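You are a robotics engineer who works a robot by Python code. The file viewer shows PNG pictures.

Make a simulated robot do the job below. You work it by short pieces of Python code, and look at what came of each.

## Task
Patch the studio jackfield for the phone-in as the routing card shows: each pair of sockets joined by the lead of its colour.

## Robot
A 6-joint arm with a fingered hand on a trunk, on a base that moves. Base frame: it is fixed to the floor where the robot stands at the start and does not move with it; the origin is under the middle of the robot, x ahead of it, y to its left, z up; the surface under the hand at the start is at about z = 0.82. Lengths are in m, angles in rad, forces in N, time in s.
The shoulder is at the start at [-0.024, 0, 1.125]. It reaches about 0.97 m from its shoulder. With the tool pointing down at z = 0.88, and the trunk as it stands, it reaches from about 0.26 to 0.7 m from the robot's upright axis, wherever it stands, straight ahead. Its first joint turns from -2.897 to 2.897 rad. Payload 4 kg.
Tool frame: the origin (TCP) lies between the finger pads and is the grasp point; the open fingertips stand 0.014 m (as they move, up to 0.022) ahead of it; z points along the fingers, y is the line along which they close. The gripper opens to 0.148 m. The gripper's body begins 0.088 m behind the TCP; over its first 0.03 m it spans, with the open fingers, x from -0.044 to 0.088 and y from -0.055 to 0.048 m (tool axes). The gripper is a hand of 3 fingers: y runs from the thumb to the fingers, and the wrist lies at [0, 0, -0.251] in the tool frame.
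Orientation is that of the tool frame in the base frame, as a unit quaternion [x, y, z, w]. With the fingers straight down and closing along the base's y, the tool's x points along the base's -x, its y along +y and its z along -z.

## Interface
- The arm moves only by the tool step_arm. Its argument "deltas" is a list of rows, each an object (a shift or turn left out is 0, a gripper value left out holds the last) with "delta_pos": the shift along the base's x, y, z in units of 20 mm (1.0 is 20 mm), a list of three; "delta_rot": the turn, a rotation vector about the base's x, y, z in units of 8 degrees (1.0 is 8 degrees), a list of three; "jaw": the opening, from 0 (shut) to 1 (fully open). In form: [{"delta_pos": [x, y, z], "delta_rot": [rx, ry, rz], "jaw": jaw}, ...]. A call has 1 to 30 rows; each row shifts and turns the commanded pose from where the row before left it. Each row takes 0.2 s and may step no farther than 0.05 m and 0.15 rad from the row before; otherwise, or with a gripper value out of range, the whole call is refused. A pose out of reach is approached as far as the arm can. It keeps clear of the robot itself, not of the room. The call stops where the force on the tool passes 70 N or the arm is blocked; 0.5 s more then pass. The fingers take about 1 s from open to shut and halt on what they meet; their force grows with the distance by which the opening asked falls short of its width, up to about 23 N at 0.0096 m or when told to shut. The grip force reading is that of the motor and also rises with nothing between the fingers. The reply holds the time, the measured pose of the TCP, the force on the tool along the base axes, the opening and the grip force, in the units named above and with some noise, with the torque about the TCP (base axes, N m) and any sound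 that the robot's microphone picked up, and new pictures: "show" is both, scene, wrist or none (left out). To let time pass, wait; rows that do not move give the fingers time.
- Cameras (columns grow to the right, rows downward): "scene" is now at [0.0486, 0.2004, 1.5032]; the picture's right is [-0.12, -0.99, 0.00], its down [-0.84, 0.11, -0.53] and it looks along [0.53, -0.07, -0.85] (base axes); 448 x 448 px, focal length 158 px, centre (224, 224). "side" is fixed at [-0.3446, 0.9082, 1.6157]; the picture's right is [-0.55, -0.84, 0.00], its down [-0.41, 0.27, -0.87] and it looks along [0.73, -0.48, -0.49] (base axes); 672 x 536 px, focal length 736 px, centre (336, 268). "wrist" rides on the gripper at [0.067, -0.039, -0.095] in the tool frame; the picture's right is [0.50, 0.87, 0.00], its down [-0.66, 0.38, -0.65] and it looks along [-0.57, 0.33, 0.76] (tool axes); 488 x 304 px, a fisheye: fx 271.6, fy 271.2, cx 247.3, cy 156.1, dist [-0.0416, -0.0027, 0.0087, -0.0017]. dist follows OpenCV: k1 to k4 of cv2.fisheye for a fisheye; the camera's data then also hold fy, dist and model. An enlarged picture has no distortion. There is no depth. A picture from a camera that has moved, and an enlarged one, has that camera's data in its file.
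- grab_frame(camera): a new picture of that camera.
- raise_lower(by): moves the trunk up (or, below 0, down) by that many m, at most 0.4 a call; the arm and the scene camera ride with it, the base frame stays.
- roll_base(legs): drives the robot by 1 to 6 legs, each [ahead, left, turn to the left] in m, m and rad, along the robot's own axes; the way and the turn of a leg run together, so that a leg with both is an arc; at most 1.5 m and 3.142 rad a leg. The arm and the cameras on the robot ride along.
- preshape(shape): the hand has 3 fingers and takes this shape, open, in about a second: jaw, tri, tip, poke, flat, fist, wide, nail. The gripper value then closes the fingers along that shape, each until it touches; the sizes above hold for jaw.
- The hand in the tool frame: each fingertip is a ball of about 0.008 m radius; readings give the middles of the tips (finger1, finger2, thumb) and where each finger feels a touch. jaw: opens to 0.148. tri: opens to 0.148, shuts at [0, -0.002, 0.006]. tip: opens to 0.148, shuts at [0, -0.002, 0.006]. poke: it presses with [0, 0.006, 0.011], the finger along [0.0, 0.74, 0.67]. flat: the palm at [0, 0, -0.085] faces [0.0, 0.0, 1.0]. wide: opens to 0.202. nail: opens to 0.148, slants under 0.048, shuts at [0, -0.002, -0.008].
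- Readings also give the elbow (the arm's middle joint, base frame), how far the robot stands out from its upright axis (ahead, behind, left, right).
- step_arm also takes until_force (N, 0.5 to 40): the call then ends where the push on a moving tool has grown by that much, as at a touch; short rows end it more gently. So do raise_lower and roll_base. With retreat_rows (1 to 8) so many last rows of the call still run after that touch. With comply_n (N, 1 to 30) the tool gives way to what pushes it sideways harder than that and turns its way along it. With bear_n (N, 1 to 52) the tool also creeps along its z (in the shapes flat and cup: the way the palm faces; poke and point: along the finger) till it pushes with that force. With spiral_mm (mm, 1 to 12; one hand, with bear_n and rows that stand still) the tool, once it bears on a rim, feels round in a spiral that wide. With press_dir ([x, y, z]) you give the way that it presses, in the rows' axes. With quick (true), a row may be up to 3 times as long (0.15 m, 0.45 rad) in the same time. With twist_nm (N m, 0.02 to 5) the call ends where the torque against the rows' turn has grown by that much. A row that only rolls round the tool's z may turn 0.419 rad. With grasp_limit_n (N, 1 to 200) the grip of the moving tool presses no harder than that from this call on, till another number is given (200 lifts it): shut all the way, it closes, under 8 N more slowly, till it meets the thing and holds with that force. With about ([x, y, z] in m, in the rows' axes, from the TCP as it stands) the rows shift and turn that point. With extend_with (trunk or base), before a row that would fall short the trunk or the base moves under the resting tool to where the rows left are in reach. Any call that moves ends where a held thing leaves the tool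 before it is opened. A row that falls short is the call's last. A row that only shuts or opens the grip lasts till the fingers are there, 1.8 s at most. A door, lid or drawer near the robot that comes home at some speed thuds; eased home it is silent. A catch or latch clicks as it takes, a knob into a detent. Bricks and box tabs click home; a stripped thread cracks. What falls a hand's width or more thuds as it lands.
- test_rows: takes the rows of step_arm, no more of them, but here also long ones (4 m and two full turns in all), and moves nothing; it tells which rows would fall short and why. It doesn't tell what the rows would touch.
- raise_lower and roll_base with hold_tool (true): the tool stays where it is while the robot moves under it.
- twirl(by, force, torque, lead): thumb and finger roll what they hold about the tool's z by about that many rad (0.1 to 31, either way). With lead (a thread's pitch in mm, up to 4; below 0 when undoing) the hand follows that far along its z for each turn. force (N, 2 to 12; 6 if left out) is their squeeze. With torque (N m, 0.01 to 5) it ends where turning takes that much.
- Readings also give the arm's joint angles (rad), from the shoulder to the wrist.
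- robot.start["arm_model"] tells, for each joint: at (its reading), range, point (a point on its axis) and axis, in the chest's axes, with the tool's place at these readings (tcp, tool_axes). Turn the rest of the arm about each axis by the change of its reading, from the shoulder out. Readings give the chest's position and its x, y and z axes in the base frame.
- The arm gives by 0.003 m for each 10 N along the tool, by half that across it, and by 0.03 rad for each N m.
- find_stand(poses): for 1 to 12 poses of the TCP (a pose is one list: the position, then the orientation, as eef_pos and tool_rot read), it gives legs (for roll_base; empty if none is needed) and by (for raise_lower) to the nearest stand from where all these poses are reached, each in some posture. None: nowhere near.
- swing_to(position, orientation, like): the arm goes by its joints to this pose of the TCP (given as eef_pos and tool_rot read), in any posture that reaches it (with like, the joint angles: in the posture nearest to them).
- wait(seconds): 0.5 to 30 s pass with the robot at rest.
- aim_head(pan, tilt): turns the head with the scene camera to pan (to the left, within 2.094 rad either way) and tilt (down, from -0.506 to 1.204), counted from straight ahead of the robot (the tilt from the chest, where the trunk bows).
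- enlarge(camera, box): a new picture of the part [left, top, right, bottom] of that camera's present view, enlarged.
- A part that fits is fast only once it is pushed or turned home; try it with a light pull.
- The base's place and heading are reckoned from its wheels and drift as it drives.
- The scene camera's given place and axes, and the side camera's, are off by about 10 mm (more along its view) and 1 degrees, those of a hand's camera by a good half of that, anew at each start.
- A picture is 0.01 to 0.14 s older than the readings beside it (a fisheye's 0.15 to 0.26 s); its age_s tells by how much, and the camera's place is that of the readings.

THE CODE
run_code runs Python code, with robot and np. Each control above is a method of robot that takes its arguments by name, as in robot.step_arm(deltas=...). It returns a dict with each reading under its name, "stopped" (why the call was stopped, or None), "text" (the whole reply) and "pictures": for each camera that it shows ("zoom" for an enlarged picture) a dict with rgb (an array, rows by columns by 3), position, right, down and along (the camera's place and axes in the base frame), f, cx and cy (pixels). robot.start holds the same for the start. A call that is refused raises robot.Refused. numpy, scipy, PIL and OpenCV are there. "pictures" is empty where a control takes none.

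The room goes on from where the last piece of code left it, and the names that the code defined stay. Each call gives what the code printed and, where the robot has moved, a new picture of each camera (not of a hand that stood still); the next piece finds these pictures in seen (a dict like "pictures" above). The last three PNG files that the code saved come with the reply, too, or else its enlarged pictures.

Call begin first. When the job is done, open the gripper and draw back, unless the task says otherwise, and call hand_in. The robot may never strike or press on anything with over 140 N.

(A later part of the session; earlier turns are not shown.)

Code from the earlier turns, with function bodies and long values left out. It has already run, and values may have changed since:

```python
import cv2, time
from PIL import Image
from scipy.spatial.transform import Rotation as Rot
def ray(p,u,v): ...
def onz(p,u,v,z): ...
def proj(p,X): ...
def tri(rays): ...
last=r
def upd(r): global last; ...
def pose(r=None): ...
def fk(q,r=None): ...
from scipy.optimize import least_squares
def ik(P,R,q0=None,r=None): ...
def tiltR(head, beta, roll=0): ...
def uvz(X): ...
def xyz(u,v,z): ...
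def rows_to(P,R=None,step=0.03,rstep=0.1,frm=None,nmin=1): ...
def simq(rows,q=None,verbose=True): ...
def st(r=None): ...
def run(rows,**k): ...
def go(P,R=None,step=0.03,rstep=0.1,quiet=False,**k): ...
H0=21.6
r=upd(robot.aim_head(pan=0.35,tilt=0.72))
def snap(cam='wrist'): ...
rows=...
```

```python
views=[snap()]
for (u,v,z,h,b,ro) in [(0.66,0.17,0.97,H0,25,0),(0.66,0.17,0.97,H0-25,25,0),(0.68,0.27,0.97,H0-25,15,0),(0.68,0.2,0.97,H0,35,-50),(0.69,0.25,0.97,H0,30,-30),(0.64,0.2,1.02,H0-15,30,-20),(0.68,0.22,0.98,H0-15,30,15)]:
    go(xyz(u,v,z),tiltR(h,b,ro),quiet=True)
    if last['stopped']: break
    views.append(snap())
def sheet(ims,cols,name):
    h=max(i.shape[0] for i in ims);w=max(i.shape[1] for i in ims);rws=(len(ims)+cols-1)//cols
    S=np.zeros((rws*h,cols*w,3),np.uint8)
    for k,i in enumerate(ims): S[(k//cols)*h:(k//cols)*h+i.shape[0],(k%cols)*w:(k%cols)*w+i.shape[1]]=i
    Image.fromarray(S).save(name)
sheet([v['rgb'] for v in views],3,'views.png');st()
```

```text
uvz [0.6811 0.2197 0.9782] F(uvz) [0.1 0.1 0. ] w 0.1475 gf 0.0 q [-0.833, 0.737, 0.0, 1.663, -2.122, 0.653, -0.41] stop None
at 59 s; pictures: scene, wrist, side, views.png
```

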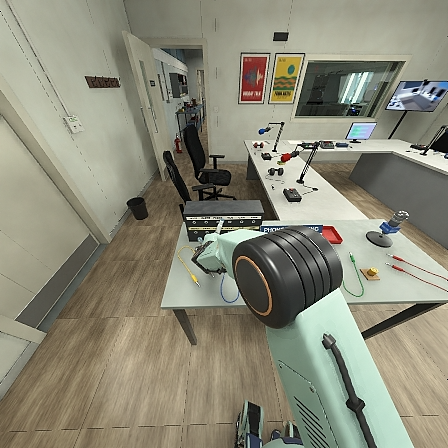

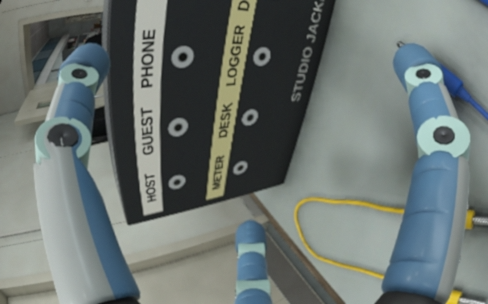

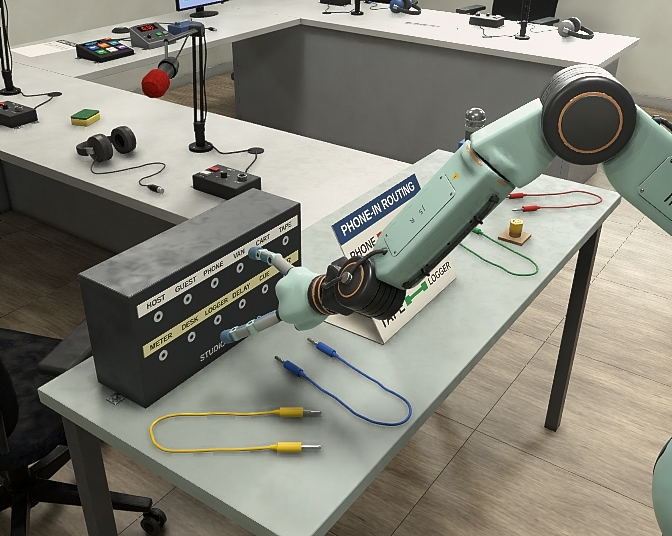

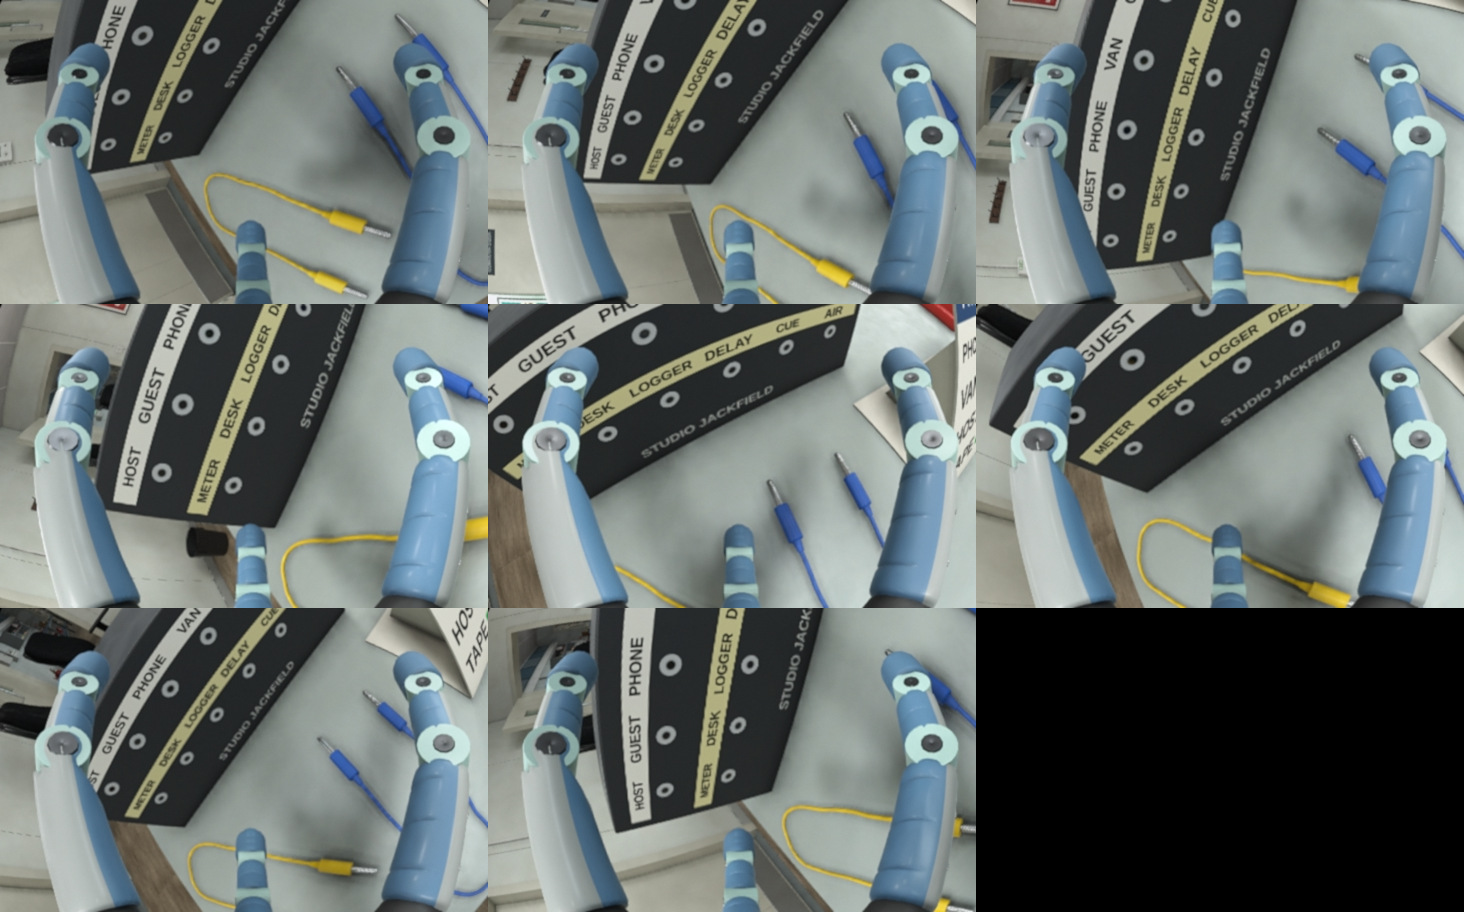

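```python
def projv(p,X):
    X=np.array(X,float)-p['position']
    a,b,c=X@p['right'],X@p['down'],X@p['along']
    if p.get('model')=='fisheye':
        r=np.hypot(a,b)+1e-12; th=np.arctan2(r,c); k=p['dist']
        td=th*(1+k[0]*th**2+k[1]*th**4+k[2]*th**6+k[3]*th**8)
        return np.stack([p['cx']+p['f']*td*a/r,p['cy']+p['fy']*td*b/r],-1)
    return np.stack([p['cx']+p['f']*a/c,p['cy']+p.get('fy',p['f'])*b/c],-1)
# jackfield: J=[x,y,z of HOST, heading(rad), pitch, gap]
J=np.array([0.613,0.611,0.978,np.radians(21.6),0.064,0.075])
def jaxes(J): return np.array([np.cos(J[3]),np.sin(J[3]),0]),np.array([-np.sin(J[3]),np.cos(J[3]),0])
def sock(row,col,JJ=None):
    JJ=J if JJ is None else JJ
    nn,tt=jaxes(JJ);return JJ[:3]-tt*JJ[4]*(col-1)-np.array([0,0,JJ[5]*row])
def rect(p,C,e1,e2,half=(0.03,0.03),res=0.0004):
    a=np.arange(-half[0],half[0]+1e-9,res);b=np.arange(-half[1],half[1]+1e-9,res)
    X=C+a[None,:,None]*e1+b[:,None,None]*e2
    uv=projv(p,X).astype(np.float32)
    return cv2.remap(p['rgb'],uv[...,0]-OFF,uv[...,1]-OFF,cv2.INTER_CUBIC)
OFF=0.0
def ring_t(res,ro=0.0085,ri=0.0036,h=0.0115):
    a=np.arange(-round(h/res),round(h/res)+1)*res;r=np.hypot(*np.meshgrid(a,a))
    return cv2.GaussianBlur(((r<ro)&(r>ri)).astype(np.float32),(0,0),0.0006/res)
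def findring(p,C,JJ=None,half=0.03,res=0.0004):
    nn,tt=jaxes(J if JJ is None else JJ);dn=np.array([0,0,-1.])
    uv=projv(p,C);Hh,W=p['rgb'].shape[:2]
    if not(0<uv[0]<W and 0<uv[1]<Hh): return None
    im=rect(p,C,-tt,dn,(half,half),res).astype(np.float32).mean(2);T=ring_t(res)
    M=cv2.matchTemplate(im,T,cv2.TM_CCOEFF_NORMED);i,j=np.unravel_index(M.argmax(),M.shape)
    if min(i,j)<1 or i>=M.shape[0]-1 or j>=M.shape[1]-1: return None
    di=0.5*(M[i-1,j]-M[i+1,j])/(M[i-1,j]-2*M[i,j]+M[i+1,j]);dj=0.5*(M[i,j-1]-M[i,j+1])/(M[i,j-1]-2*M[i,j]+M[i,j+1])
    k=T.shape[0]//2
    X=C-tt*((j+dj+k)*res-half)+dn*((i+di+k)*res-half)
    return projv(p,X),M.max(),X
obs=[]
for k,p in enumerate(views):
    for row in (0,1):
        for col in range(1,7):
            f=findring(p,sock(row,col))
            if f and f[1]>0.75: obs.append((k,row,col,f[0]));print(k,row,col,f[0].round(1),round(f[1],2),(uvz(f[2]-sock(row,col))*1000).round(1))
nn,tt=jaxes(J)
Image.fromarray(rect(views[3],sock(0.5,2),-tt,np.array([0,0,-1.]),(0.1,0.08),0.00025)).save('rect.png')
```

```text
0 0 1 [107.9 144.2] 0.95 [-0.  -7.8 -3.6]
0 0 2 [120.6  96.7] 0.96 [-0.  -7.  -3.5]
0 0 3 [142.1  35.5] 0.96 [-0.  -6.1 -3.5]
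0 1 1 [164.8 137.3] 0.94 [-0.  -9.  -1.6]
0 1 2 [184.5  95.7] 0.96 [-0.  -7.8 -1.5]
0 1 3 [211.   45.5] 0.96 [-0.  -6.7 -1.5]
1 0 1 [130.3 159.1] 0.94 [-0.  -7.  -4.2]
1 0 2 [144.1 117.4] 0.95 [-0.  -6.3 -4.4]
1 0 3 [165.6  63.5] 0.96 [-0.  -5.6 -4.6]
1 1 1 [187.2 162. ] 0.94 [-0.  -8.  -2.6]
1 1 2 [208.  125.3] 0.95 [-0.  -7.  -2.8]
1 1 3 [235.1  79.8] 0.96 [-0.  -6.  -2.9]
1 1 4 [268.5  27.2] 0.96 [-0.  -4.9 -3. ]
2 0 1 [134.3 240.4] 0.95 [-0.  -7.6 -5.3]
2 0 2 [139.9 191.1] 0.94 [-0.  -7.2 -5.1]
2 0 3 [150.6 129.6] 0.95 [-0.  -6.7 -4.8]
2 0 4 [167.5  59.9] 0.95 [-0.  -6.3 -4.5]
2 1 1 [193.1 235.8] 0.94 [-0.  -8.6 -4.3]
2 1 2 [204.8 191. ] 0.95 [-0.  -7.9 -4. ]
2 1 3 [219.8 137. ] 0.95 [-0.  -7.3 -3.8]
2 1 4 [237.7  77.2] 0.95 [-0.  -6.7 -3.6]
2 1 5 [256.7  18. ] 0.95 [-0.  -6.1 -3.3]
3 0 1 [161.3 168.4] 0.95 [-0.  -6.6 -4.7]
3 0 2 [182.4 100.2] 0.95 [-0.  -6.2 -4.4]
3 0 3 [209.   29.1] 0.95 [-0.  -5.7 -4.2]
3 1 1 [233.  181.1] 0.95 [-0.  -7.2 -3.7]
3 1 2 [256.1 121.9] 0.95 [-0.  -6.6 -3.4]
3 1 3 [280.4  59.9] 0.95 [-0.  -6.  -3.2]
4 0 1 [ 15.1 120.1] 0.92 [-0.  -4.  -3.8]
4 0 3 [156.   29.4] 0.95 [-0.  -4.4 -3.1]
4 1 2 [119.3 129.7] 0.94 [-0.  -4.5 -2.6]
4 1 3 [181.4  95.2] 0.95 [-0.  -4.2 -2. ]
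4 1 4 [243.6  65.4] 0.95 [-0.  -3.4 -1.5]
4 1 5 [298.1  42.9] 0.95 [-0.  -2.3 -1. ]
4 1 6 [341.7  27.2] 0.94 [-0.  -0.7 -0.4]
5 0 1 [ 99.  111.1] 0.75 [-0.  -5.4 -3.2]
5 0 2 [156.   55.6] 0.95 [-0.  -4.7 -2.4]
5 1 1 [156.9 144.1] 0.95 [-0.  -5.7 -1.2]
5 1 2 [208.2 102.9] 0.95 [-0.  -5.  -0.9]
5 1 3 [265.6  60.9] 0.96 [-0.  -4.2 -0.5]
5 1 4 [321.3  24.1] 0.96 [-0.  -3.1 -0.1]
6 0 1 [111.5 180.5] 0.94 [-0.  -7.  -3.1]
6 0 2 [137.  133.2] 0.95 [-0.  -6.6 -2.6]
6 0 3 [170.   80.4] 0.95 [-0.  -6.1 -2.2]
6 0 4 [208.   27.6] 0.96 [-0.  -5.4 -1.7]
6 1 1 [160.6 189.8] 0.93 [-0.  -7.8 -1.4]
6 1 2 [186.5 150. ] 0.95 [-0.  -7.3 -1. ]
6 1 3 [216.5 106.4] 0.95 [-0.  -6.6 -0.5]
6 1 4 [248.8  62.3] 0.96 [-0.  -5.7  0. ]
6 1 5 [280.5  21.6] 0.95 [-0.  -4.6  0.5]
7 0 1 [176.6 181.7] 0.95 [-0.  -6.3 -6.2]
7 0 2 [177.7 126.9] 0.95 [-0.  -5.3 -6.1]
7 0 3 [182.3  56.6] 0.96 [-0.  -4.5 -5.9]
7 1 1 [239.9 167.5] 0.95 [-0.  -7.3 -4.7]
7 1 2 [249.7 117.1] 0.95 [-0.  -6.1 -4.5]
7 1 3 [261.7  56.1] 0.96 [-0.  -5.  -4.4]
at 59 s; pictures: rect.png
```

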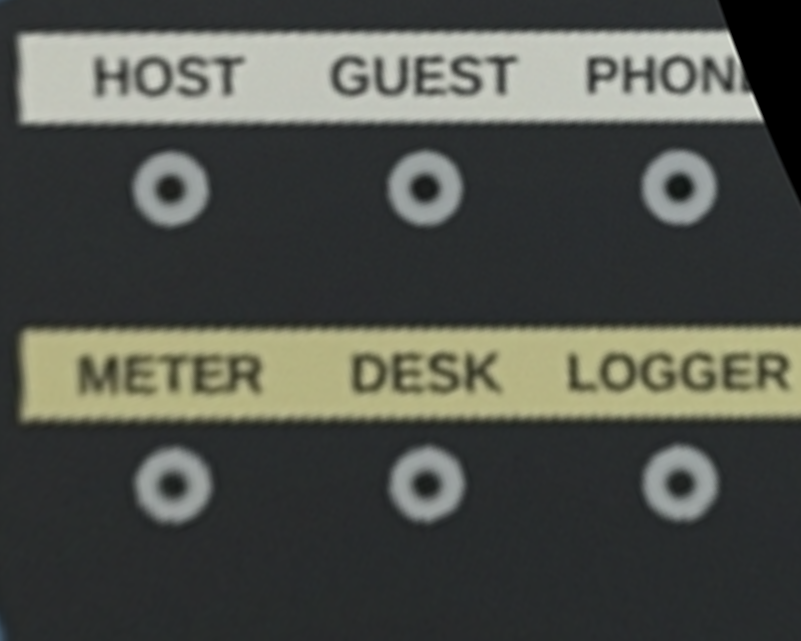

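```python
def corr(p,c):
    M=np.array([p['right'],p['down'],p['along']]).T
    q=dict(p);q['position']=np.array(p['position'])+M@c[:3]
    M2=M@Rot.from_rotvec(c[3:6]).as_matrix()
    q['right'],q['down'],q['along']=M2.T
    return q
def res(x):
    c=x[:6];JJ=x[6:12];o=[]
    cv=[corr(p,c) for p in views]
    for k,row,col,uv in obs: o+=list(projv(cv[k],sock(row,col,JJ))-uv)
    return np.r_[np.array(o)/0.3,c[:3]/0.006,c[3:]/0.012]
s=least_squares(res,np.r_[np.zeros(6),J],loss='soft_l1')
cov=np.linalg.inv(s.jac.T@s.jac)
print(s.x,'\nsd',np.sqrt(np.diag(cov)),'rms px',np.sqrt(np.mean((s.fun[:-6]*0.3)**2)))
CW=s.x[:6];J=s.x[6:];print(np.degrees(J[3]),np.degrees(CW[3:]),uvz(J[:3]))
for k in range(8): print(k,np.array([s.fun[2*i:2*i+2]*0.3 for i,o in enumerate(obs) if o[0]==k]).mean(0))
```

```text
[-0.0029  0.0013 -0.0019 -0.0129  0.0116  0.0062  0.6133  0.6088  0.973   0.3763  0.0642  0.0751] 
sd [0.0006 0.0005 0.0005 0.0018 0.0019 0.0017 0.0006 0.0004 0.0003 0.0022 0.0001 0.0002] rms px 0.4513379695566373
21.558247222314726 [-0.7407  0.6619  0.3575] [0.7944 0.3393 0.973 ]
0 [0.6405 0.4415]
1 [-0.1781 -0.6153]
2 [0.0136 0.1384]
3 [-0.1366  0.1336]
4 [-0.1982 -0.5406]
5 [0.3962 0.2974]
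6 [0.167  0.3012]
7 [-0.3648 -1.0267]
at 59 s; pictures: none, as the robot has not moved
```

```python
H0=np.degrees(J[3]);n,t=jaxes(J)
def cmask(rgb,c):
    r,g,b=[rgb[...,i].astype(float) for i in range(3)]
    return {'blue':(b-r>55)&(b-g>40),'yellow':(r-b>70)&(g-b>55),'red':(r-g>60)&(r-b>60),'green':(g-r>35)&(g-b>20)}[c]
def topview(p,C,half=0.06,res=0.00025,grid=0.01):
    im=rect(p,C,-t,-n,(half,half),res).copy()
    N=im.shape[0];c=(N-1)/2
    for k in np.arange(-half,half+1e-6,grid):
        x=int(round(c+k/res))
        for y in np.arange(-half,half+1e-6,grid):
            cv2.circle(im,(x,int(round(c+y/res))),1,(255,0,255),-1)
    cv2.drawMarker(im,(int(c),int(c)),(255,0,0),cv2.MARKER_CROSS,12,1)
    return im
C=xyz(0.67,0.165,0.828)
sheet([topview(corr(views[k],CW),C) for k in (0,1,2,4,5,6)],3,'top.png')
```

```text
at 59 s; pictures: top.png
```

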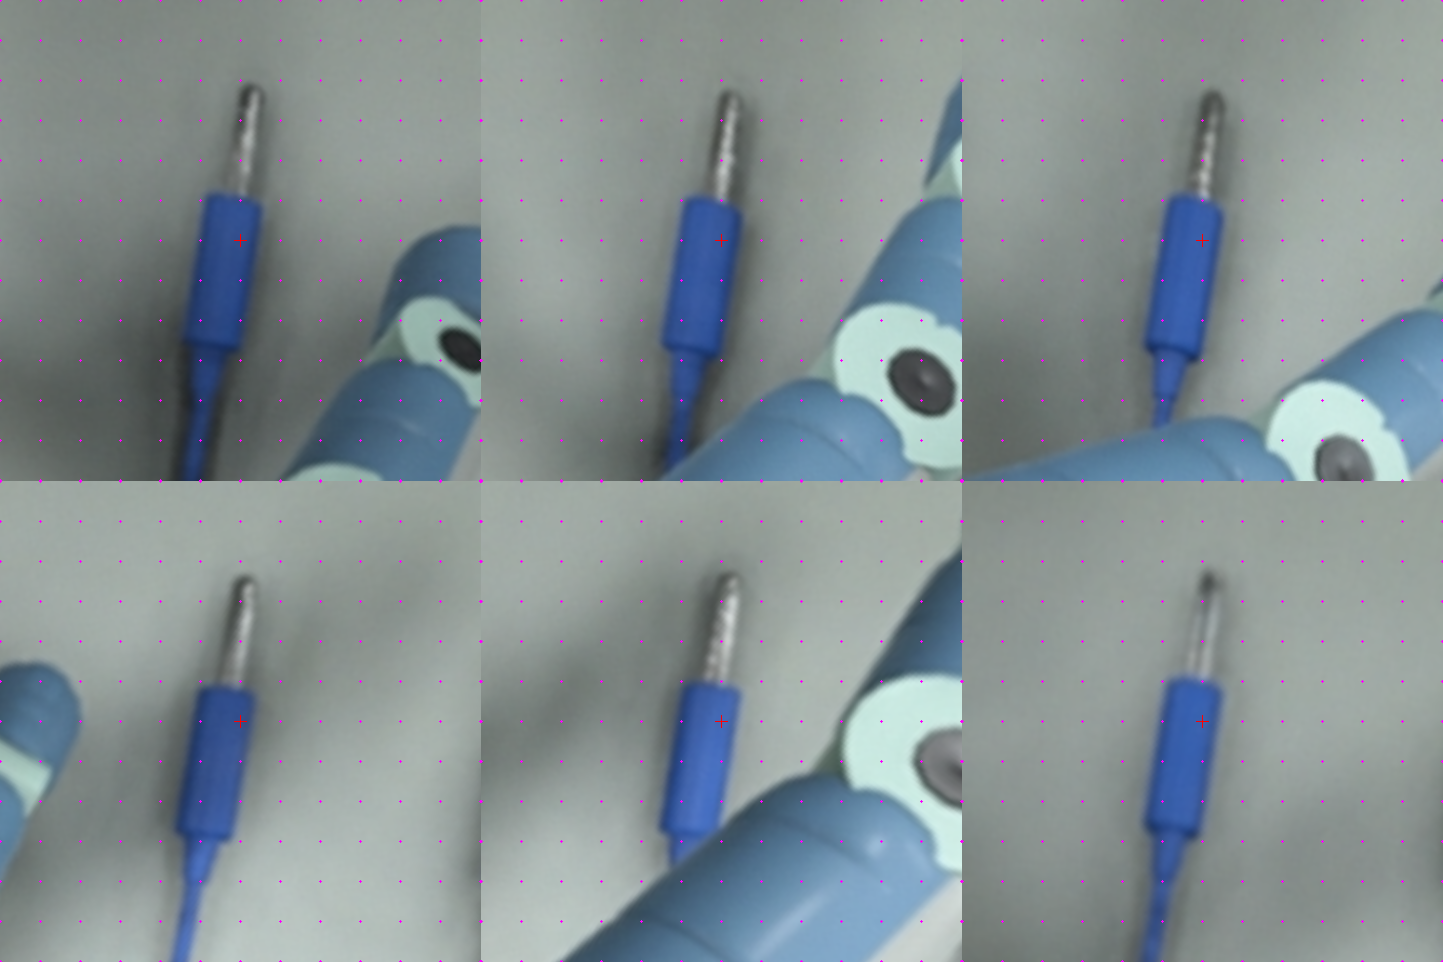

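```python
PIN=np.array([0,0.0087,0.006])
def servo(P,R=None,tol=0.0005,it=4,**k):
    for i in range(it):
        p,RR=pose()
        if np.linalg.norm(p-P)<tol and (R is None or (RR*R.inv()).magnitude()<0.005): break
        r=run(rows_to(P,R)+[{}],**k)
        if r['stopped']: break
    p,RR=pose();return (p-P)*1000
def hd(h): return np.array([np.cos(np.radians(h)),np.sin(np.radians(h)),0])
UP=np.array([0,0,1.])
bc=xyz(0.6623,0.1693,0.827);bh=H0-8.5;BETA=42
Rg=tiltR(bh,BETA);Pg=bc-0.009*hd(bh)-Rg.apply(PIN)
upd(robot.step_arm(deltas=[{'jaw':0.19},{},{}]));print(last['fingertips'])
rows=rows_to(Pg+0.035*UP,Rg);simq(rows)
go(Pg+0.035*UP,Rg);print(servo(Pg+0.035*UP,Rg));st()
w=snap()
sheet([topview(corr(w,CW),bc)],1,'top.png')
robot.enlarge(camera='side',box=[240,290,380,400]);
```

```text
[[0.0129, 0.0084, 0.0043], [-0.0126, 0.008, 0.004], [0.0002, -0.0194, 0.0052]]
[[-0.8097  0.747   0.      1.6835 -2.1387  0.6221 -0.4437  0.    ]
 [-0.7893  0.7624  0.      1.6936 -2.1427  0.5905 -0.4926  0.    ]
 [-0.7692  0.7807  0.      1.699  -2.141   0.5601 -0.5483  0.    ]
 [-0.7498  0.8019  0.      1.6998 -2.1323  0.5312 -0.6118  0.    ]
 [-0.7309  0.8257  0.      1.6962 -2.1155  0.504  -0.6838  0.    ]]
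uvz [0.6522 0.1704 0.8737] F(uvz) [ 0.9 -0.7  0.2] w 0.0277 gf 0.0 q [-0.731, 0.82, 0.0, 1.698, -2.11, 0.499, -0.691] stop None
   err mm [-2.3198 -0.991   1.2199] rot err deg 0.38
[1.0802 0.609  1.4199]
uvz [0.656  0.1706 0.8739] F(uvz) [-0.4 -0.6  0. ] w 0.0277 gf 0.1 q [-0.733, 0.826, 0.0, 1.689, -2.098, 0.497, -0.703] stop None
at 66 s; pictures: scene, wrist, side, top.png
```

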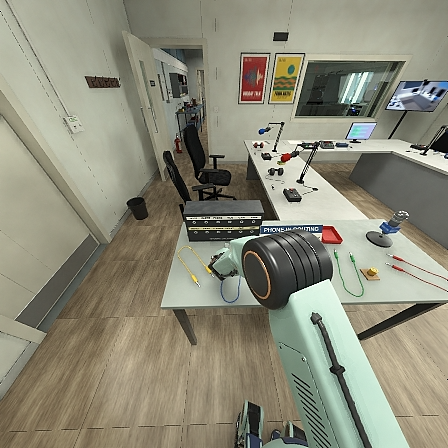

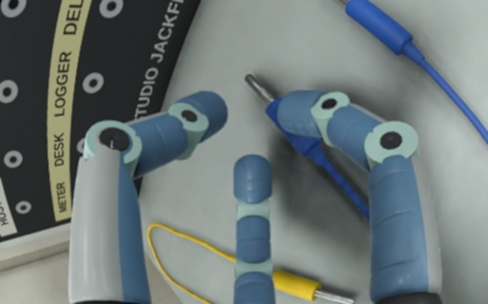

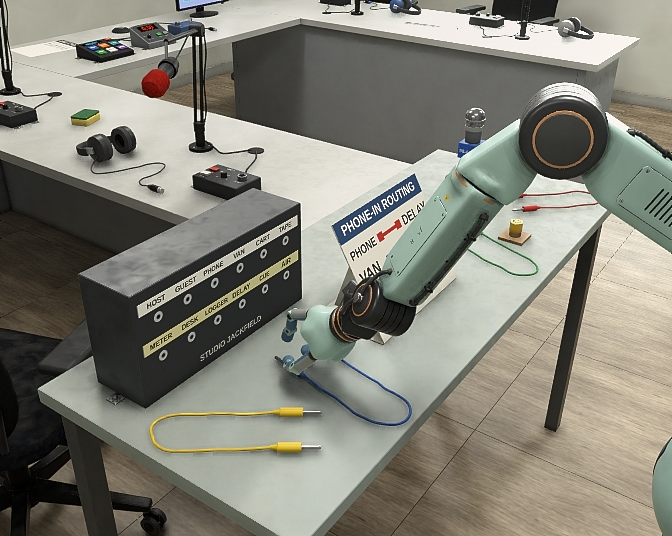

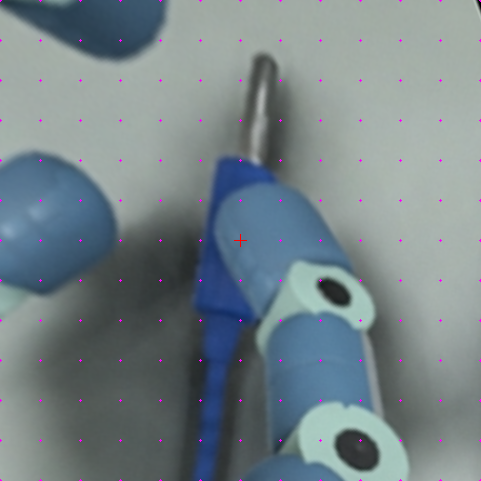

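```python
def tips(): 
    f=np.array(last['fingertips']);print('w',last['width'],'gf',last['grip_force'],'tips',last['fingertips'],'r',np.hypot(f[:,0],f[:,1]).round(4))
tips()
for j in [0.28,0.24,0.2]:
    upd(robot.step_arm(deltas=[{'jaw':j},{},{}]));tips()
```

```text
w 0.0277 gf 0.0 tips [[0.0194, 0.0106, 0.006], [-0.0189, 0.0109, 0.0055], [-0.0002, -0.0221, 0.0063]] r [0.0221 0.0218 0.0221]
w 0.0405 gf 0.0 tips [[0.0261, 0.0135, 0.0054], [-0.0247, 0.0134, 0.0058], [0.0, -0.0289, 0.0061]] r [0.0294 0.0281 0.0289]
w 0.0348 gf 0.1 tips [[0.022, 0.0128, 0.0062], [-0.0214, 0.0118, 0.005], [-0.0001, -0.0243, 0.0061]] r [0.0255 0.0244 0.0243]
w 0.0296 gf 0.0 tips [[0.0182, 0.0105, 0.0053], [-0.0181, 0.0106, 0.0042], [-0.0007, -0.0224, 0.0051]] r [0.021  0.021  0.0224]
at 70 s; pictures: scene, wrist, side
```

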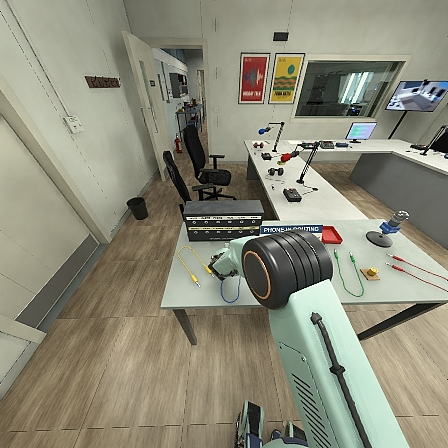

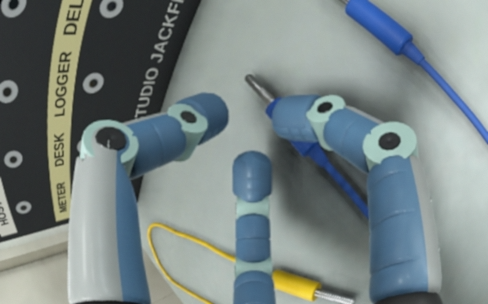

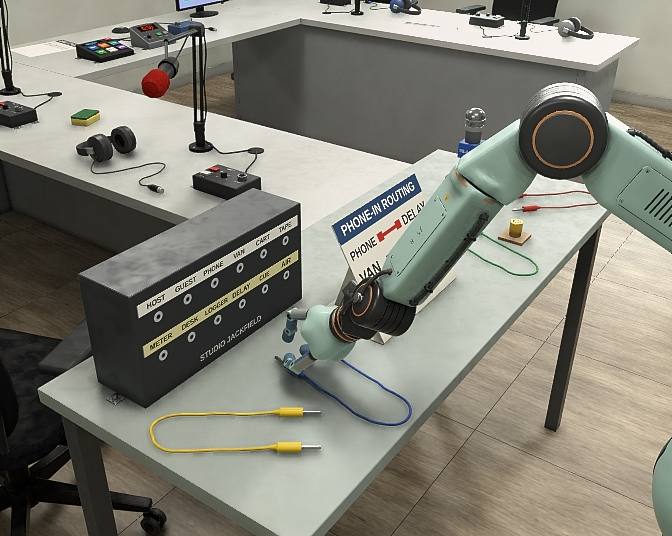

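```python
def tipsw():
    p,R=pose();return np.array([uvz(p+R.apply(f)) for f in last['fingertips']])
upd(robot.step_arm(deltas=[{'jaw':0.23},{},{}]));tips()
p,_=pose()
r=run(rows_to(p-0.022*UP,step=0.006),until_force=3);st();print(tipsw())
if not r['stopped']:
    p,_=pose();r=run(rows_to(p-0.02*UP,step=0.0015),until_force=3);st();print(tipsw())
upd(robot.wait(seconds=0.5));st();tips();print(tipsw())
robot.enlarge(camera='side',box=[245,310,355,400]);robot.enlarge(camera='wrist',box=[150,40,350,220]);
```

```text
w 0.035 gf 0.0 tips [[0.0204, 0.0122, 0.0069], [-0.0218, 0.0118, 0.005], [0.0002, -0.0245, 0.0055]] r [0.0238 0.0248 0.0245]
uvz [0.6566 0.1701 0.8499] F(uvz) [-0.7  0.5 -0.9] w 0.035 gf 0.1 q [-0.726, 0.878, 0.0, 1.669, -2.155, 0.511, -0.642] stop None
[[0.6506 0.1503 0.8363]
 [0.6556 0.1923 0.8378]
 [0.6769 0.167  0.8644]]
STOPPED stopped in row 10: the force on the tool changed by as much as was asked; the commanded pose now lies on the row's line, as far along as the tool got
uvz [0.6555 0.171  0.8413] F(uvz) [ 0.7 -0.3  1.5] w 0.035 gf 0.1 q [-0.726, 0.895, 0.0, 1.665, -2.176, 0.518, -0.62] stop stopped in row 10: the force on the tool changed by as much as was asked; the commanded pose now lies on the row's line, as far along as the tool got
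   > touch: [[0.0188, 0.0166, 0.0147], [-0.0184, 0.0155, 0.0147], -]
   > stopped in row 10: the force on the tool changed by as much as was asked; the commanded pose now lies on the row's line, as far along as the tool got
[[0.6495 0.1512 0.8277]
 [0.6547 0.1922 0.829 ]
 [0.6758 0.1679 0.8558]]
uvz [0.6554 0.1709 0.8415] F(uvz) [-0.5 -0.2  2.3] w 0.0339 gf 0.0 q [-0.728, 0.894, 0.0, 1.665, -2.175, 0.52, -0.62] stop None
   > touch: [[0.018, 0.0144, 0.0145], [-0.0184, 0.0148, 0.015], -]
w 0.0339 gf 0.0 tips [[0.0204, 0.0122, 0.0069], [-0.0209, 0.0116, 0.0054], [0.0002, -0.0245, 0.0055]] r [0.0238 0.0239 0.0245]
[[0.6494 0.1512 0.8279]
 [0.6546 0.1922 0.8292]
 [0.6757 0.1678 0.856 ]]
at 75 s; pictures: scene, wrist, side, 093_zoom.png, 094_zoom.png
```

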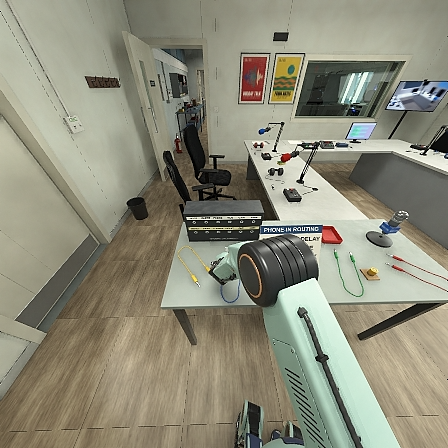

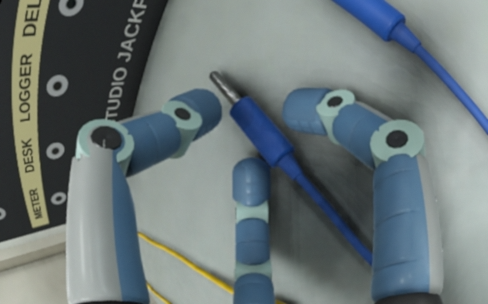

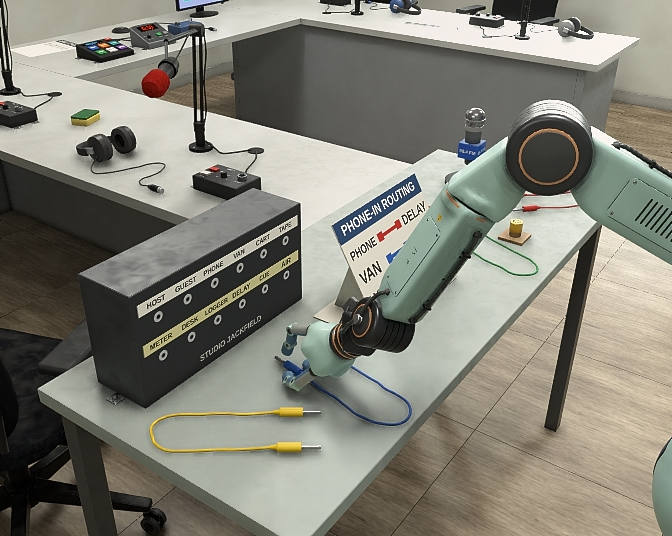

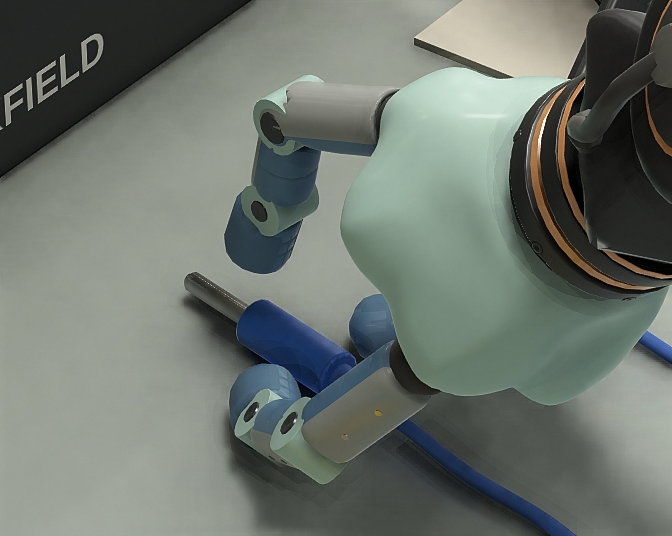

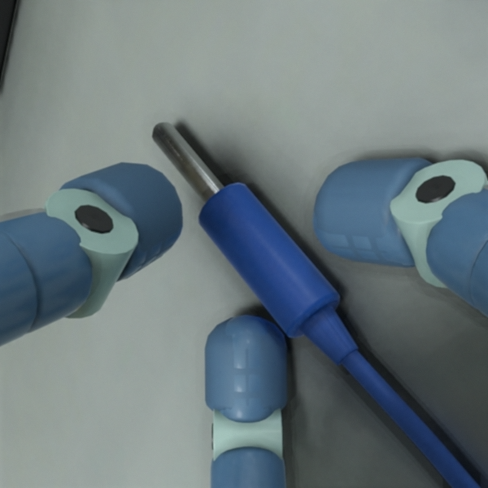

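```python
for j,dz in [(0.19,-0.0010),(0.155,-0.0010),(0.12,-0.0006)]:
    upd(robot.step_arm(deltas=[{'jaw':j,'delta_pos':[0,0,dz/0.02]},{},{}]));st();tips();print(tipsw())
upd(robot.step_arm(deltas=[{'jaw':0.0},{},{},{}],grasp_limit_n=12));st();tips();print(tipsw())
robot.enlarge(camera='side',box=[245,310,355,400]);robot.enlarge(camera='wrist',box=[150,40,350,220]);
```

```text
uvz [0.655  0.1726 0.8401] F(uvz) [0.3 0.1 0.9] w 0.0285 gf 0.0 q [-0.73, 0.899, 0.0, 1.662, -2.175, 0.52, -0.618] stop None
   > touch: [[0.0203, 0.0158, 0.0134], [-0.0192, 0.0158, 0.0132], -]
w 0.0285 gf 0.0 tips [[0.0205, 0.011, 0.0055], [-0.0205, 0.0106, 0.0054], [-0.0003, -0.0214, 0.0055]] r [0.0233 0.0231 0.0214]
[[0.6488 0.1528 0.8282]
 [0.6549 0.1933 0.8286]
 [0.6733 0.1702 0.8523]]
uvz [0.6558 0.1707 0.8401] F(uvz) [-0.2 -0.3  0.7] w 0.0213 gf 0.0 q [-0.728, 0.901, 0.0, 1.66, -2.178, 0.52, -0.618] stop None
   > touch: [[0.0154, 0.0144, 0.0129], [-0.015, 0.0148, 0.0142], -]
w 0.0213 gf 0.0 tips [[0.0156, 0.0098, 0.0063], [-0.0178, 0.0095, 0.0067], [-0.0007, -0.021, 0.0067]] r [0.0184 0.0202 0.021 ]
[[0.6517 0.1555 0.8286]
 [0.657  0.1885 0.8286]
 [0.6747 0.1686 0.8512]]
uvz [0.6569 0.1696 0.8387] F(uvz) [0.2 0.1 1.4] w 0.0179 gf 0.1 q [-0.726, 0.902, 0.0, 1.66, -2.182, 0.52, -0.614] stop None
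   > touch: [[0.0126, 0.0123, 0.0122], [-0.0131, 0.0128, 0.0114], -]
w 0.0179 gf 0.1 tips [[0.015, 0.008, 0.0062], [-0.0149, 0.0084, 0.0053], [-0.0005, -0.018, 0.0066]] r [0.017  0.0171 0.018 ]
[[0.654  0.1549 0.8286]
 [0.6574 0.1846 0.8289]
 [0.6737 0.1676 0.8477]]
uvz [0.6548 0.1703 0.8391] F(uvz) [ 0.2 -0.2  2.5] w 0.0069 gf 11.0 q [-0.726, 0.902, 0.0, 1.662, -2.183, 0.522, -0.613] stop None
   > touch: [[0.0077, 0.0058, 0.0073], [-0.0075, 0.0073, 0.0053], [-0.0016, -0.0034, 0.0092]]
w 0.0069 gf 11.0 tips [[0.0126, 0.0046, 0.006], [-0.0126, 0.0066, 0.0059], [-0.0007, -0.0069, 0.0041]] r [0.0134 0.0142 0.0069]
[[0.6543 0.1577 0.8317]
 [0.6566 0.1828 0.8303]
 [0.6625 0.1699 0.8415]]
at 80 s; pictures: scene, wrist, side, 100_zoom.png, 101_zoom.png
```

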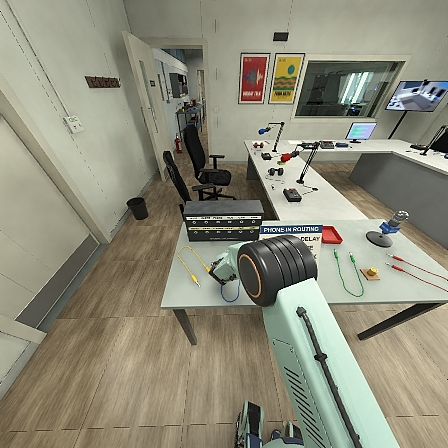

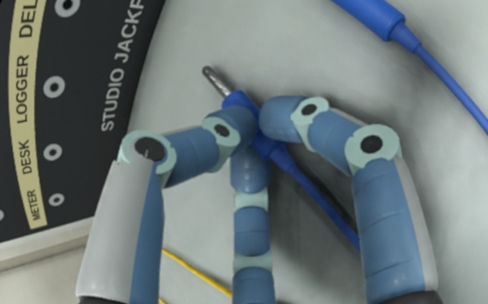

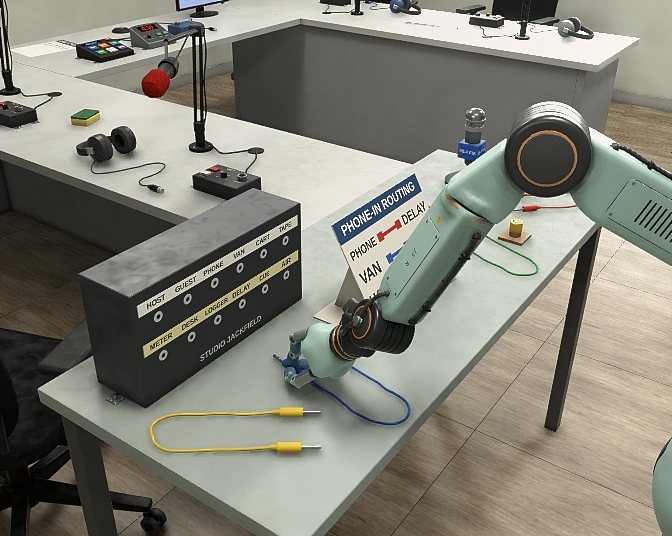

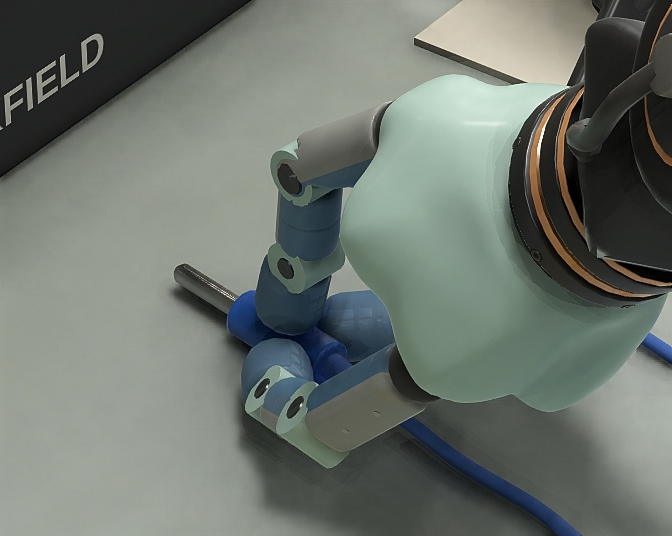

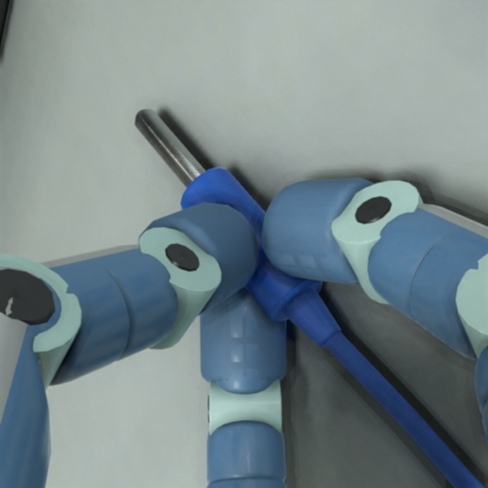

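```python
p,_=pose()
run(rows_to(p+0.015*UP,step=0.003)+[{},{}]);st();tips();print(tipsw())
upd(robot.wait(seconds=1));tips()
robot.enlarge(camera='side',box=[245,310,355,400]);robot.enlarge(camera='wrist',box=[150,40,350,220]);
```

```text
uvz [0.655  0.171  0.8519] F(uvz) [-0.5 -0.2 -0.3] w 0.0056 gf 12.3 q [-0.728, 0.871, 0.0, 1.672, -2.15, 0.51, -0.648] stop None
   > touch: [[0.0057, 0.0044, 0.0103], [-0.0072, 0.0046, 0.0099], -]
w 0.0056 gf 12.3 tips [[0.0112, 0.0039, 0.0053], [-0.0104, 0.0023, 0.0049], [0.0001, -0.003, 0.0029]] r [0.0119 0.0107 0.003 ]
[[0.6547 0.1597 0.8454]
 [0.6586 0.181  0.8469]
 [0.6591 0.1703 0.8522]]
w 0.0056 gf 11.8 tips [[0.0112, 0.0039, 0.0053], [-0.0104, 0.0023, 0.0049], [0.0001, -0.003, 0.0029]] r [0.0119 0.0107 0.003 ]
at 83 s; pictures: scene, wrist, side, 105_zoom.png, 106_zoom.png
```

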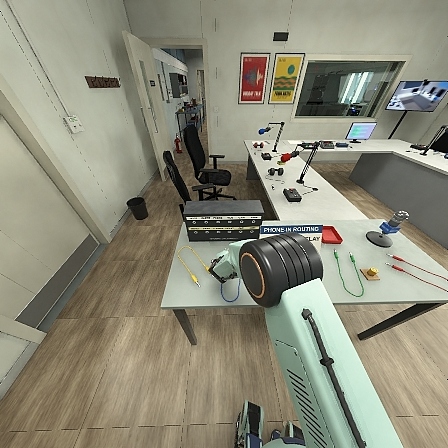

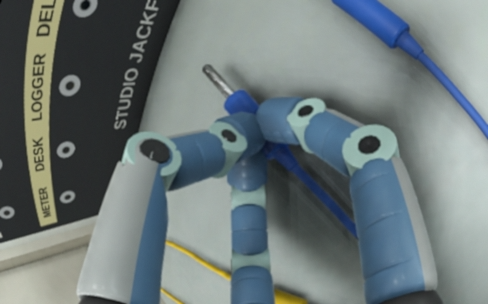

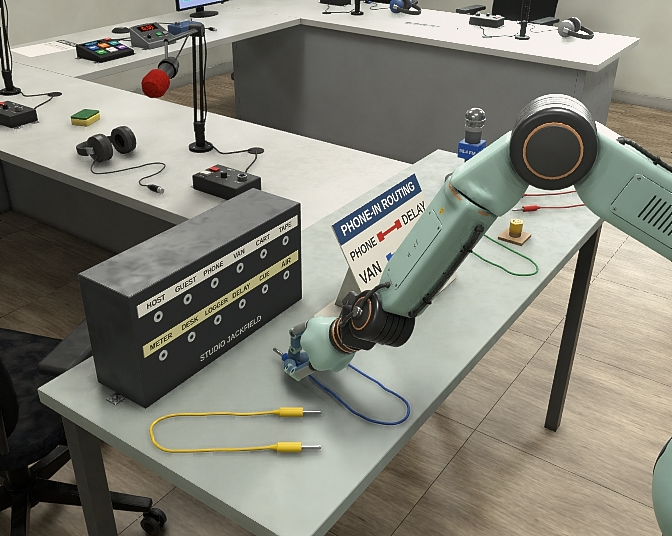

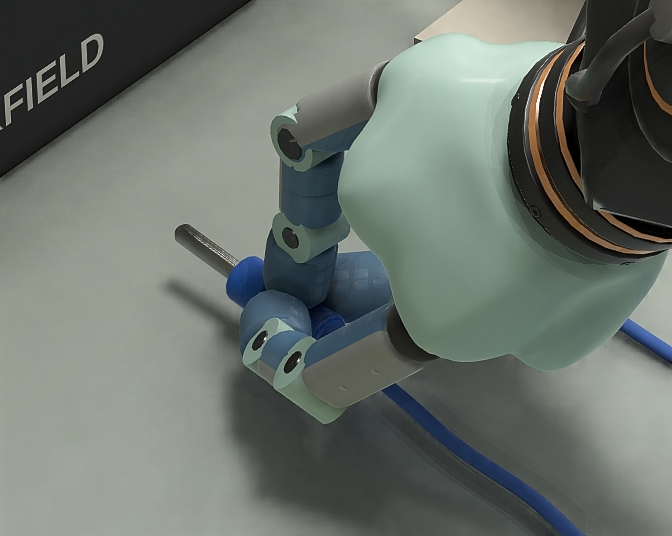

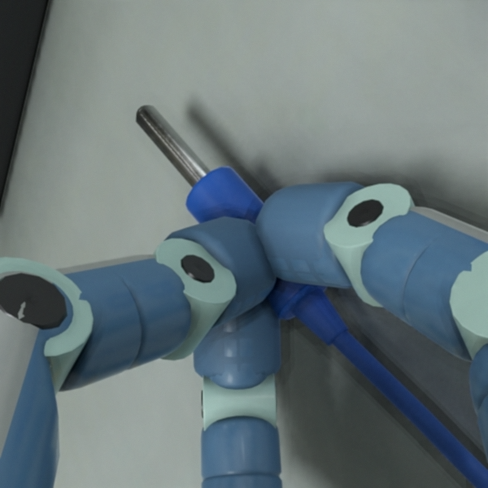

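```python
p,_=pose()
run(rows_to(p-0.014*UP,step=0.0015),until_force=1.5);st()
upd(robot.step_arm(deltas=[{'jaw':0.23},{},{},{}],grasp_limit_n=200));tips()
p,_=pose()
run(rows_to(p-0.01*UP,step=0.0015),until_force=2.5);st();print(tipsw())
for j,dz in [(0.19,-0.0012),(0.155,-0.0012),(0.12,-0.0010)]:
    upd(robot.step_arm(deltas=[{'jaw':j,'delta_pos':[0,0,dz/0.02]},{},{}]))
st();tips();print(tipsw())
upd(robot.step_arm(deltas=[{'jaw':0.08},{},{},{}]));st();tips();print(tipsw())
robot.enlarge(camera='side',box=[245,310,355,400]);robot.enlarge(camera='wrist',box=[150,40,350,220]);
```

```text
STOPPED stopped in row 10: the force on the tool changed by as much as was asked; the commanded pose now lies on the row's line, as far along as the tool got
uvz [0.6559 0.1707 0.8415] F(uvz) [ 0.1 -1.   1.3] w 0.0056 gf 12.1 q [-0.726, 0.895, 0.0, 1.662, -2.173, 0.517, -0.623] stop stopped in row 10: the force on the tool changed by as much as was asked; the commanded pose now lies on the row's line, as far along as the tool got
   > touch: [[0.0061, 0.0054, 0.0105], [-0.0077, 0.0043, 0.0099], -]
   > stopped in row 10: the force on the tool changed by as much as was asked; the commanded pose now lies on the row's line, as far along as the tool got
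w 0.0347 gf 0.0 tips [[0.0215, 0.0128, 0.0054], [-0.0208, 0.0123, 0.0061], [-0.0002, -0.0249, 0.0063]] r [0.025  0.0242 0.0249]
STOPPED stopped in row 3: the force on the tool changed by as much as was asked; the commanded pose now lies on the row's line, as far along as the tool got
uvz [0.6552 0.17   0.8417] F(uvz) [0.7 0.5 4. ] w 0.0349 gf 0.1 q [-0.728, 0.895, 0.0, 1.665, -2.176, 0.52, -0.62] stop stopped in row 3: the force on the tool changed by as much as was asked; the commanded pose now lies on the row's line, as far along as the tool got
   > touch: [[0.0187, 0.0164, 0.0153], [-0.0187, 0.016, 0.0135], -]
   > stopped in row 3: the force on the tool changed by as much as was asked; the commanded pose now lies on the row's line, as far along as the tool got
[[0.6486 0.149  0.8296]
 [0.654  0.1933 0.8286]
 [0.6764 0.1671 0.856 ]]
uvz [0.6555 0.171  0.8388] F(uvz) [0.3 0.1 1.4] w 0.0168 gf 0.1 q [-0.726, 0.902, 0.0, 1.66, -2.183, 0.522, -0.613] stop None
   > touch: [[0.0131, 0.0138, 0.0109], [-0.0133, 0.0127, 0.0113], -]
w 0.0168 gf 0.1 tips [[0.0151, 0.0084, 0.0063], [-0.0147, 0.0088, 0.0061], [0.0002, -0.0176, 0.0077]] r [0.0173 0.0171 0.0176]
[[0.6524 0.1562 0.8283]
 [0.6563 0.1858 0.8282]
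 [0.6728 0.1682 0.8467]]
uvz [0.6551 0.1708 0.8368] F(uvz) [-0.2 -0.1  1. ] w 0.0156 gf 10.0 q [-0.726, 0.906, 0.0, 1.66, -2.183, 0.522, -0.611] stop None
   > touch: [[0.0073, 0.0066, 0.0051], [-0.0065, 0.0054, 0.0066], [0.0, -0.0041, 0.0074]]
w 0.0156 gf 10.0 tips [[0.0125, 0.0035, 0.0034], [-0.0128, 0.0052, 0.0052], [-0.0007, -0.0089, 0.0023]] r [0.013  0.0138 0.0089]
[[0.6534 0.1584 0.8319]
 [0.6573 0.1834 0.8294]
 [0.6628 0.1704 0.8418]]
at 94 s; pictures: scene, wrist, side, 115_zoom.png, 116_zoom.png
```

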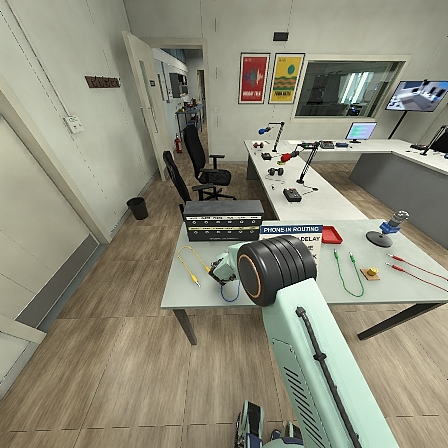

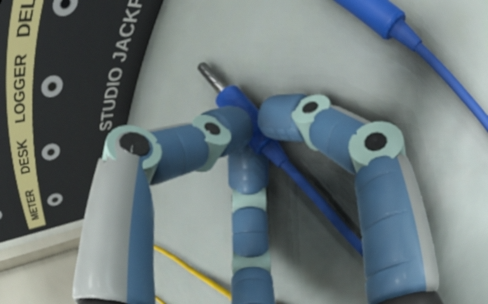

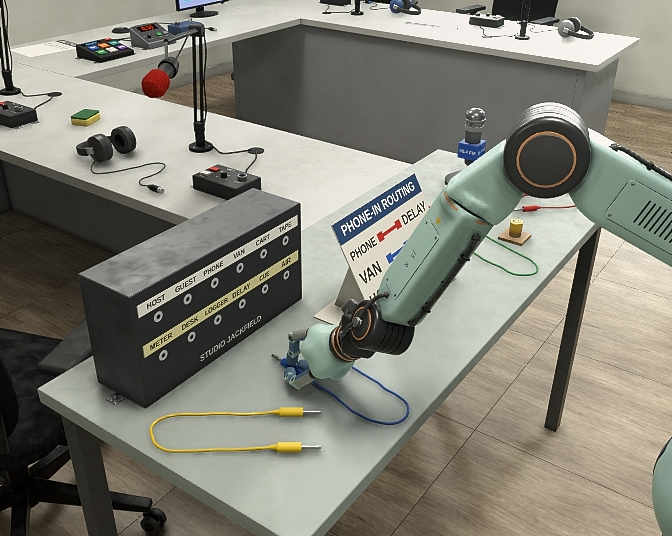

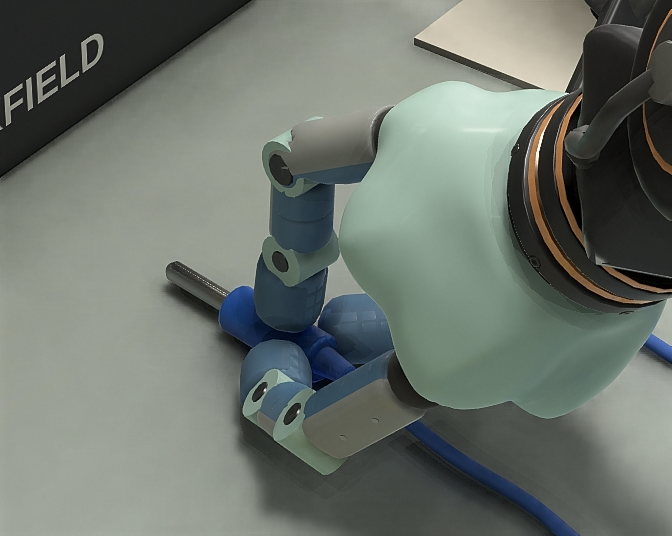

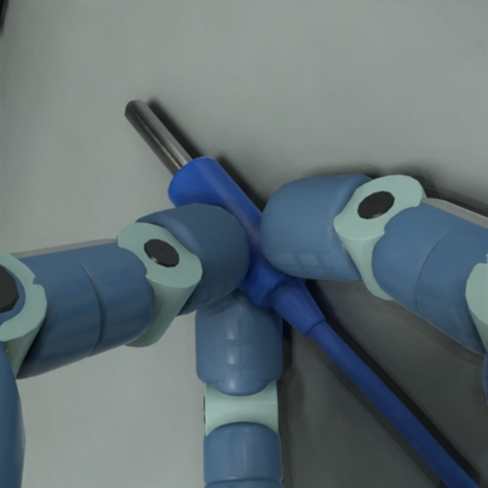

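```python
p,_=pose()
run(rows_to(p+0.015*UP,step=0.003)+[{},{}]);st();tips();print(tipsw())
upd(robot.wait(seconds=2));tips()
robot.enlarge(camera='side',box=[245,310,355,400]);robot.enlarge(camera='wrist',box=[150,40,350,220]);
```

```text
uvz [0.6561 0.1711 0.8512] F(uvz) [ 0.1  0.2 -0. ] w 0.0156 gf 10.2 q [-0.73, 0.871, 0.0, 1.674, -2.152, 0.511, -0.646] stop None
   > touch: [[0.0073, 0.0066, 0.0053], [-0.0069, 0.0065, 0.0051], [0.0004, -0.0036, 0.0069]]
w 0.0156 gf 10.2 tips [[0.0131, 0.0047, 0.0033], [-0.0122, 0.0052, 0.0051], [-0.0001, -0.009, 0.0026]] r [0.0139 0.0133 0.009 ]
[[0.6534 0.1582 0.8455]
 [0.6581 0.1831 0.8439]
 [0.664  0.17   0.8561]]
w 0.0157 gf 9.9 tips [[0.0126, 0.0036, 0.0037], [-0.0117, 0.0038, 0.004], [-0.0002, -0.0081, 0.0021]] r [0.0131 0.0123 0.0081]
at 98 s; pictures: scene, wrist, side, 120_zoom.png, 121_zoom.png
```

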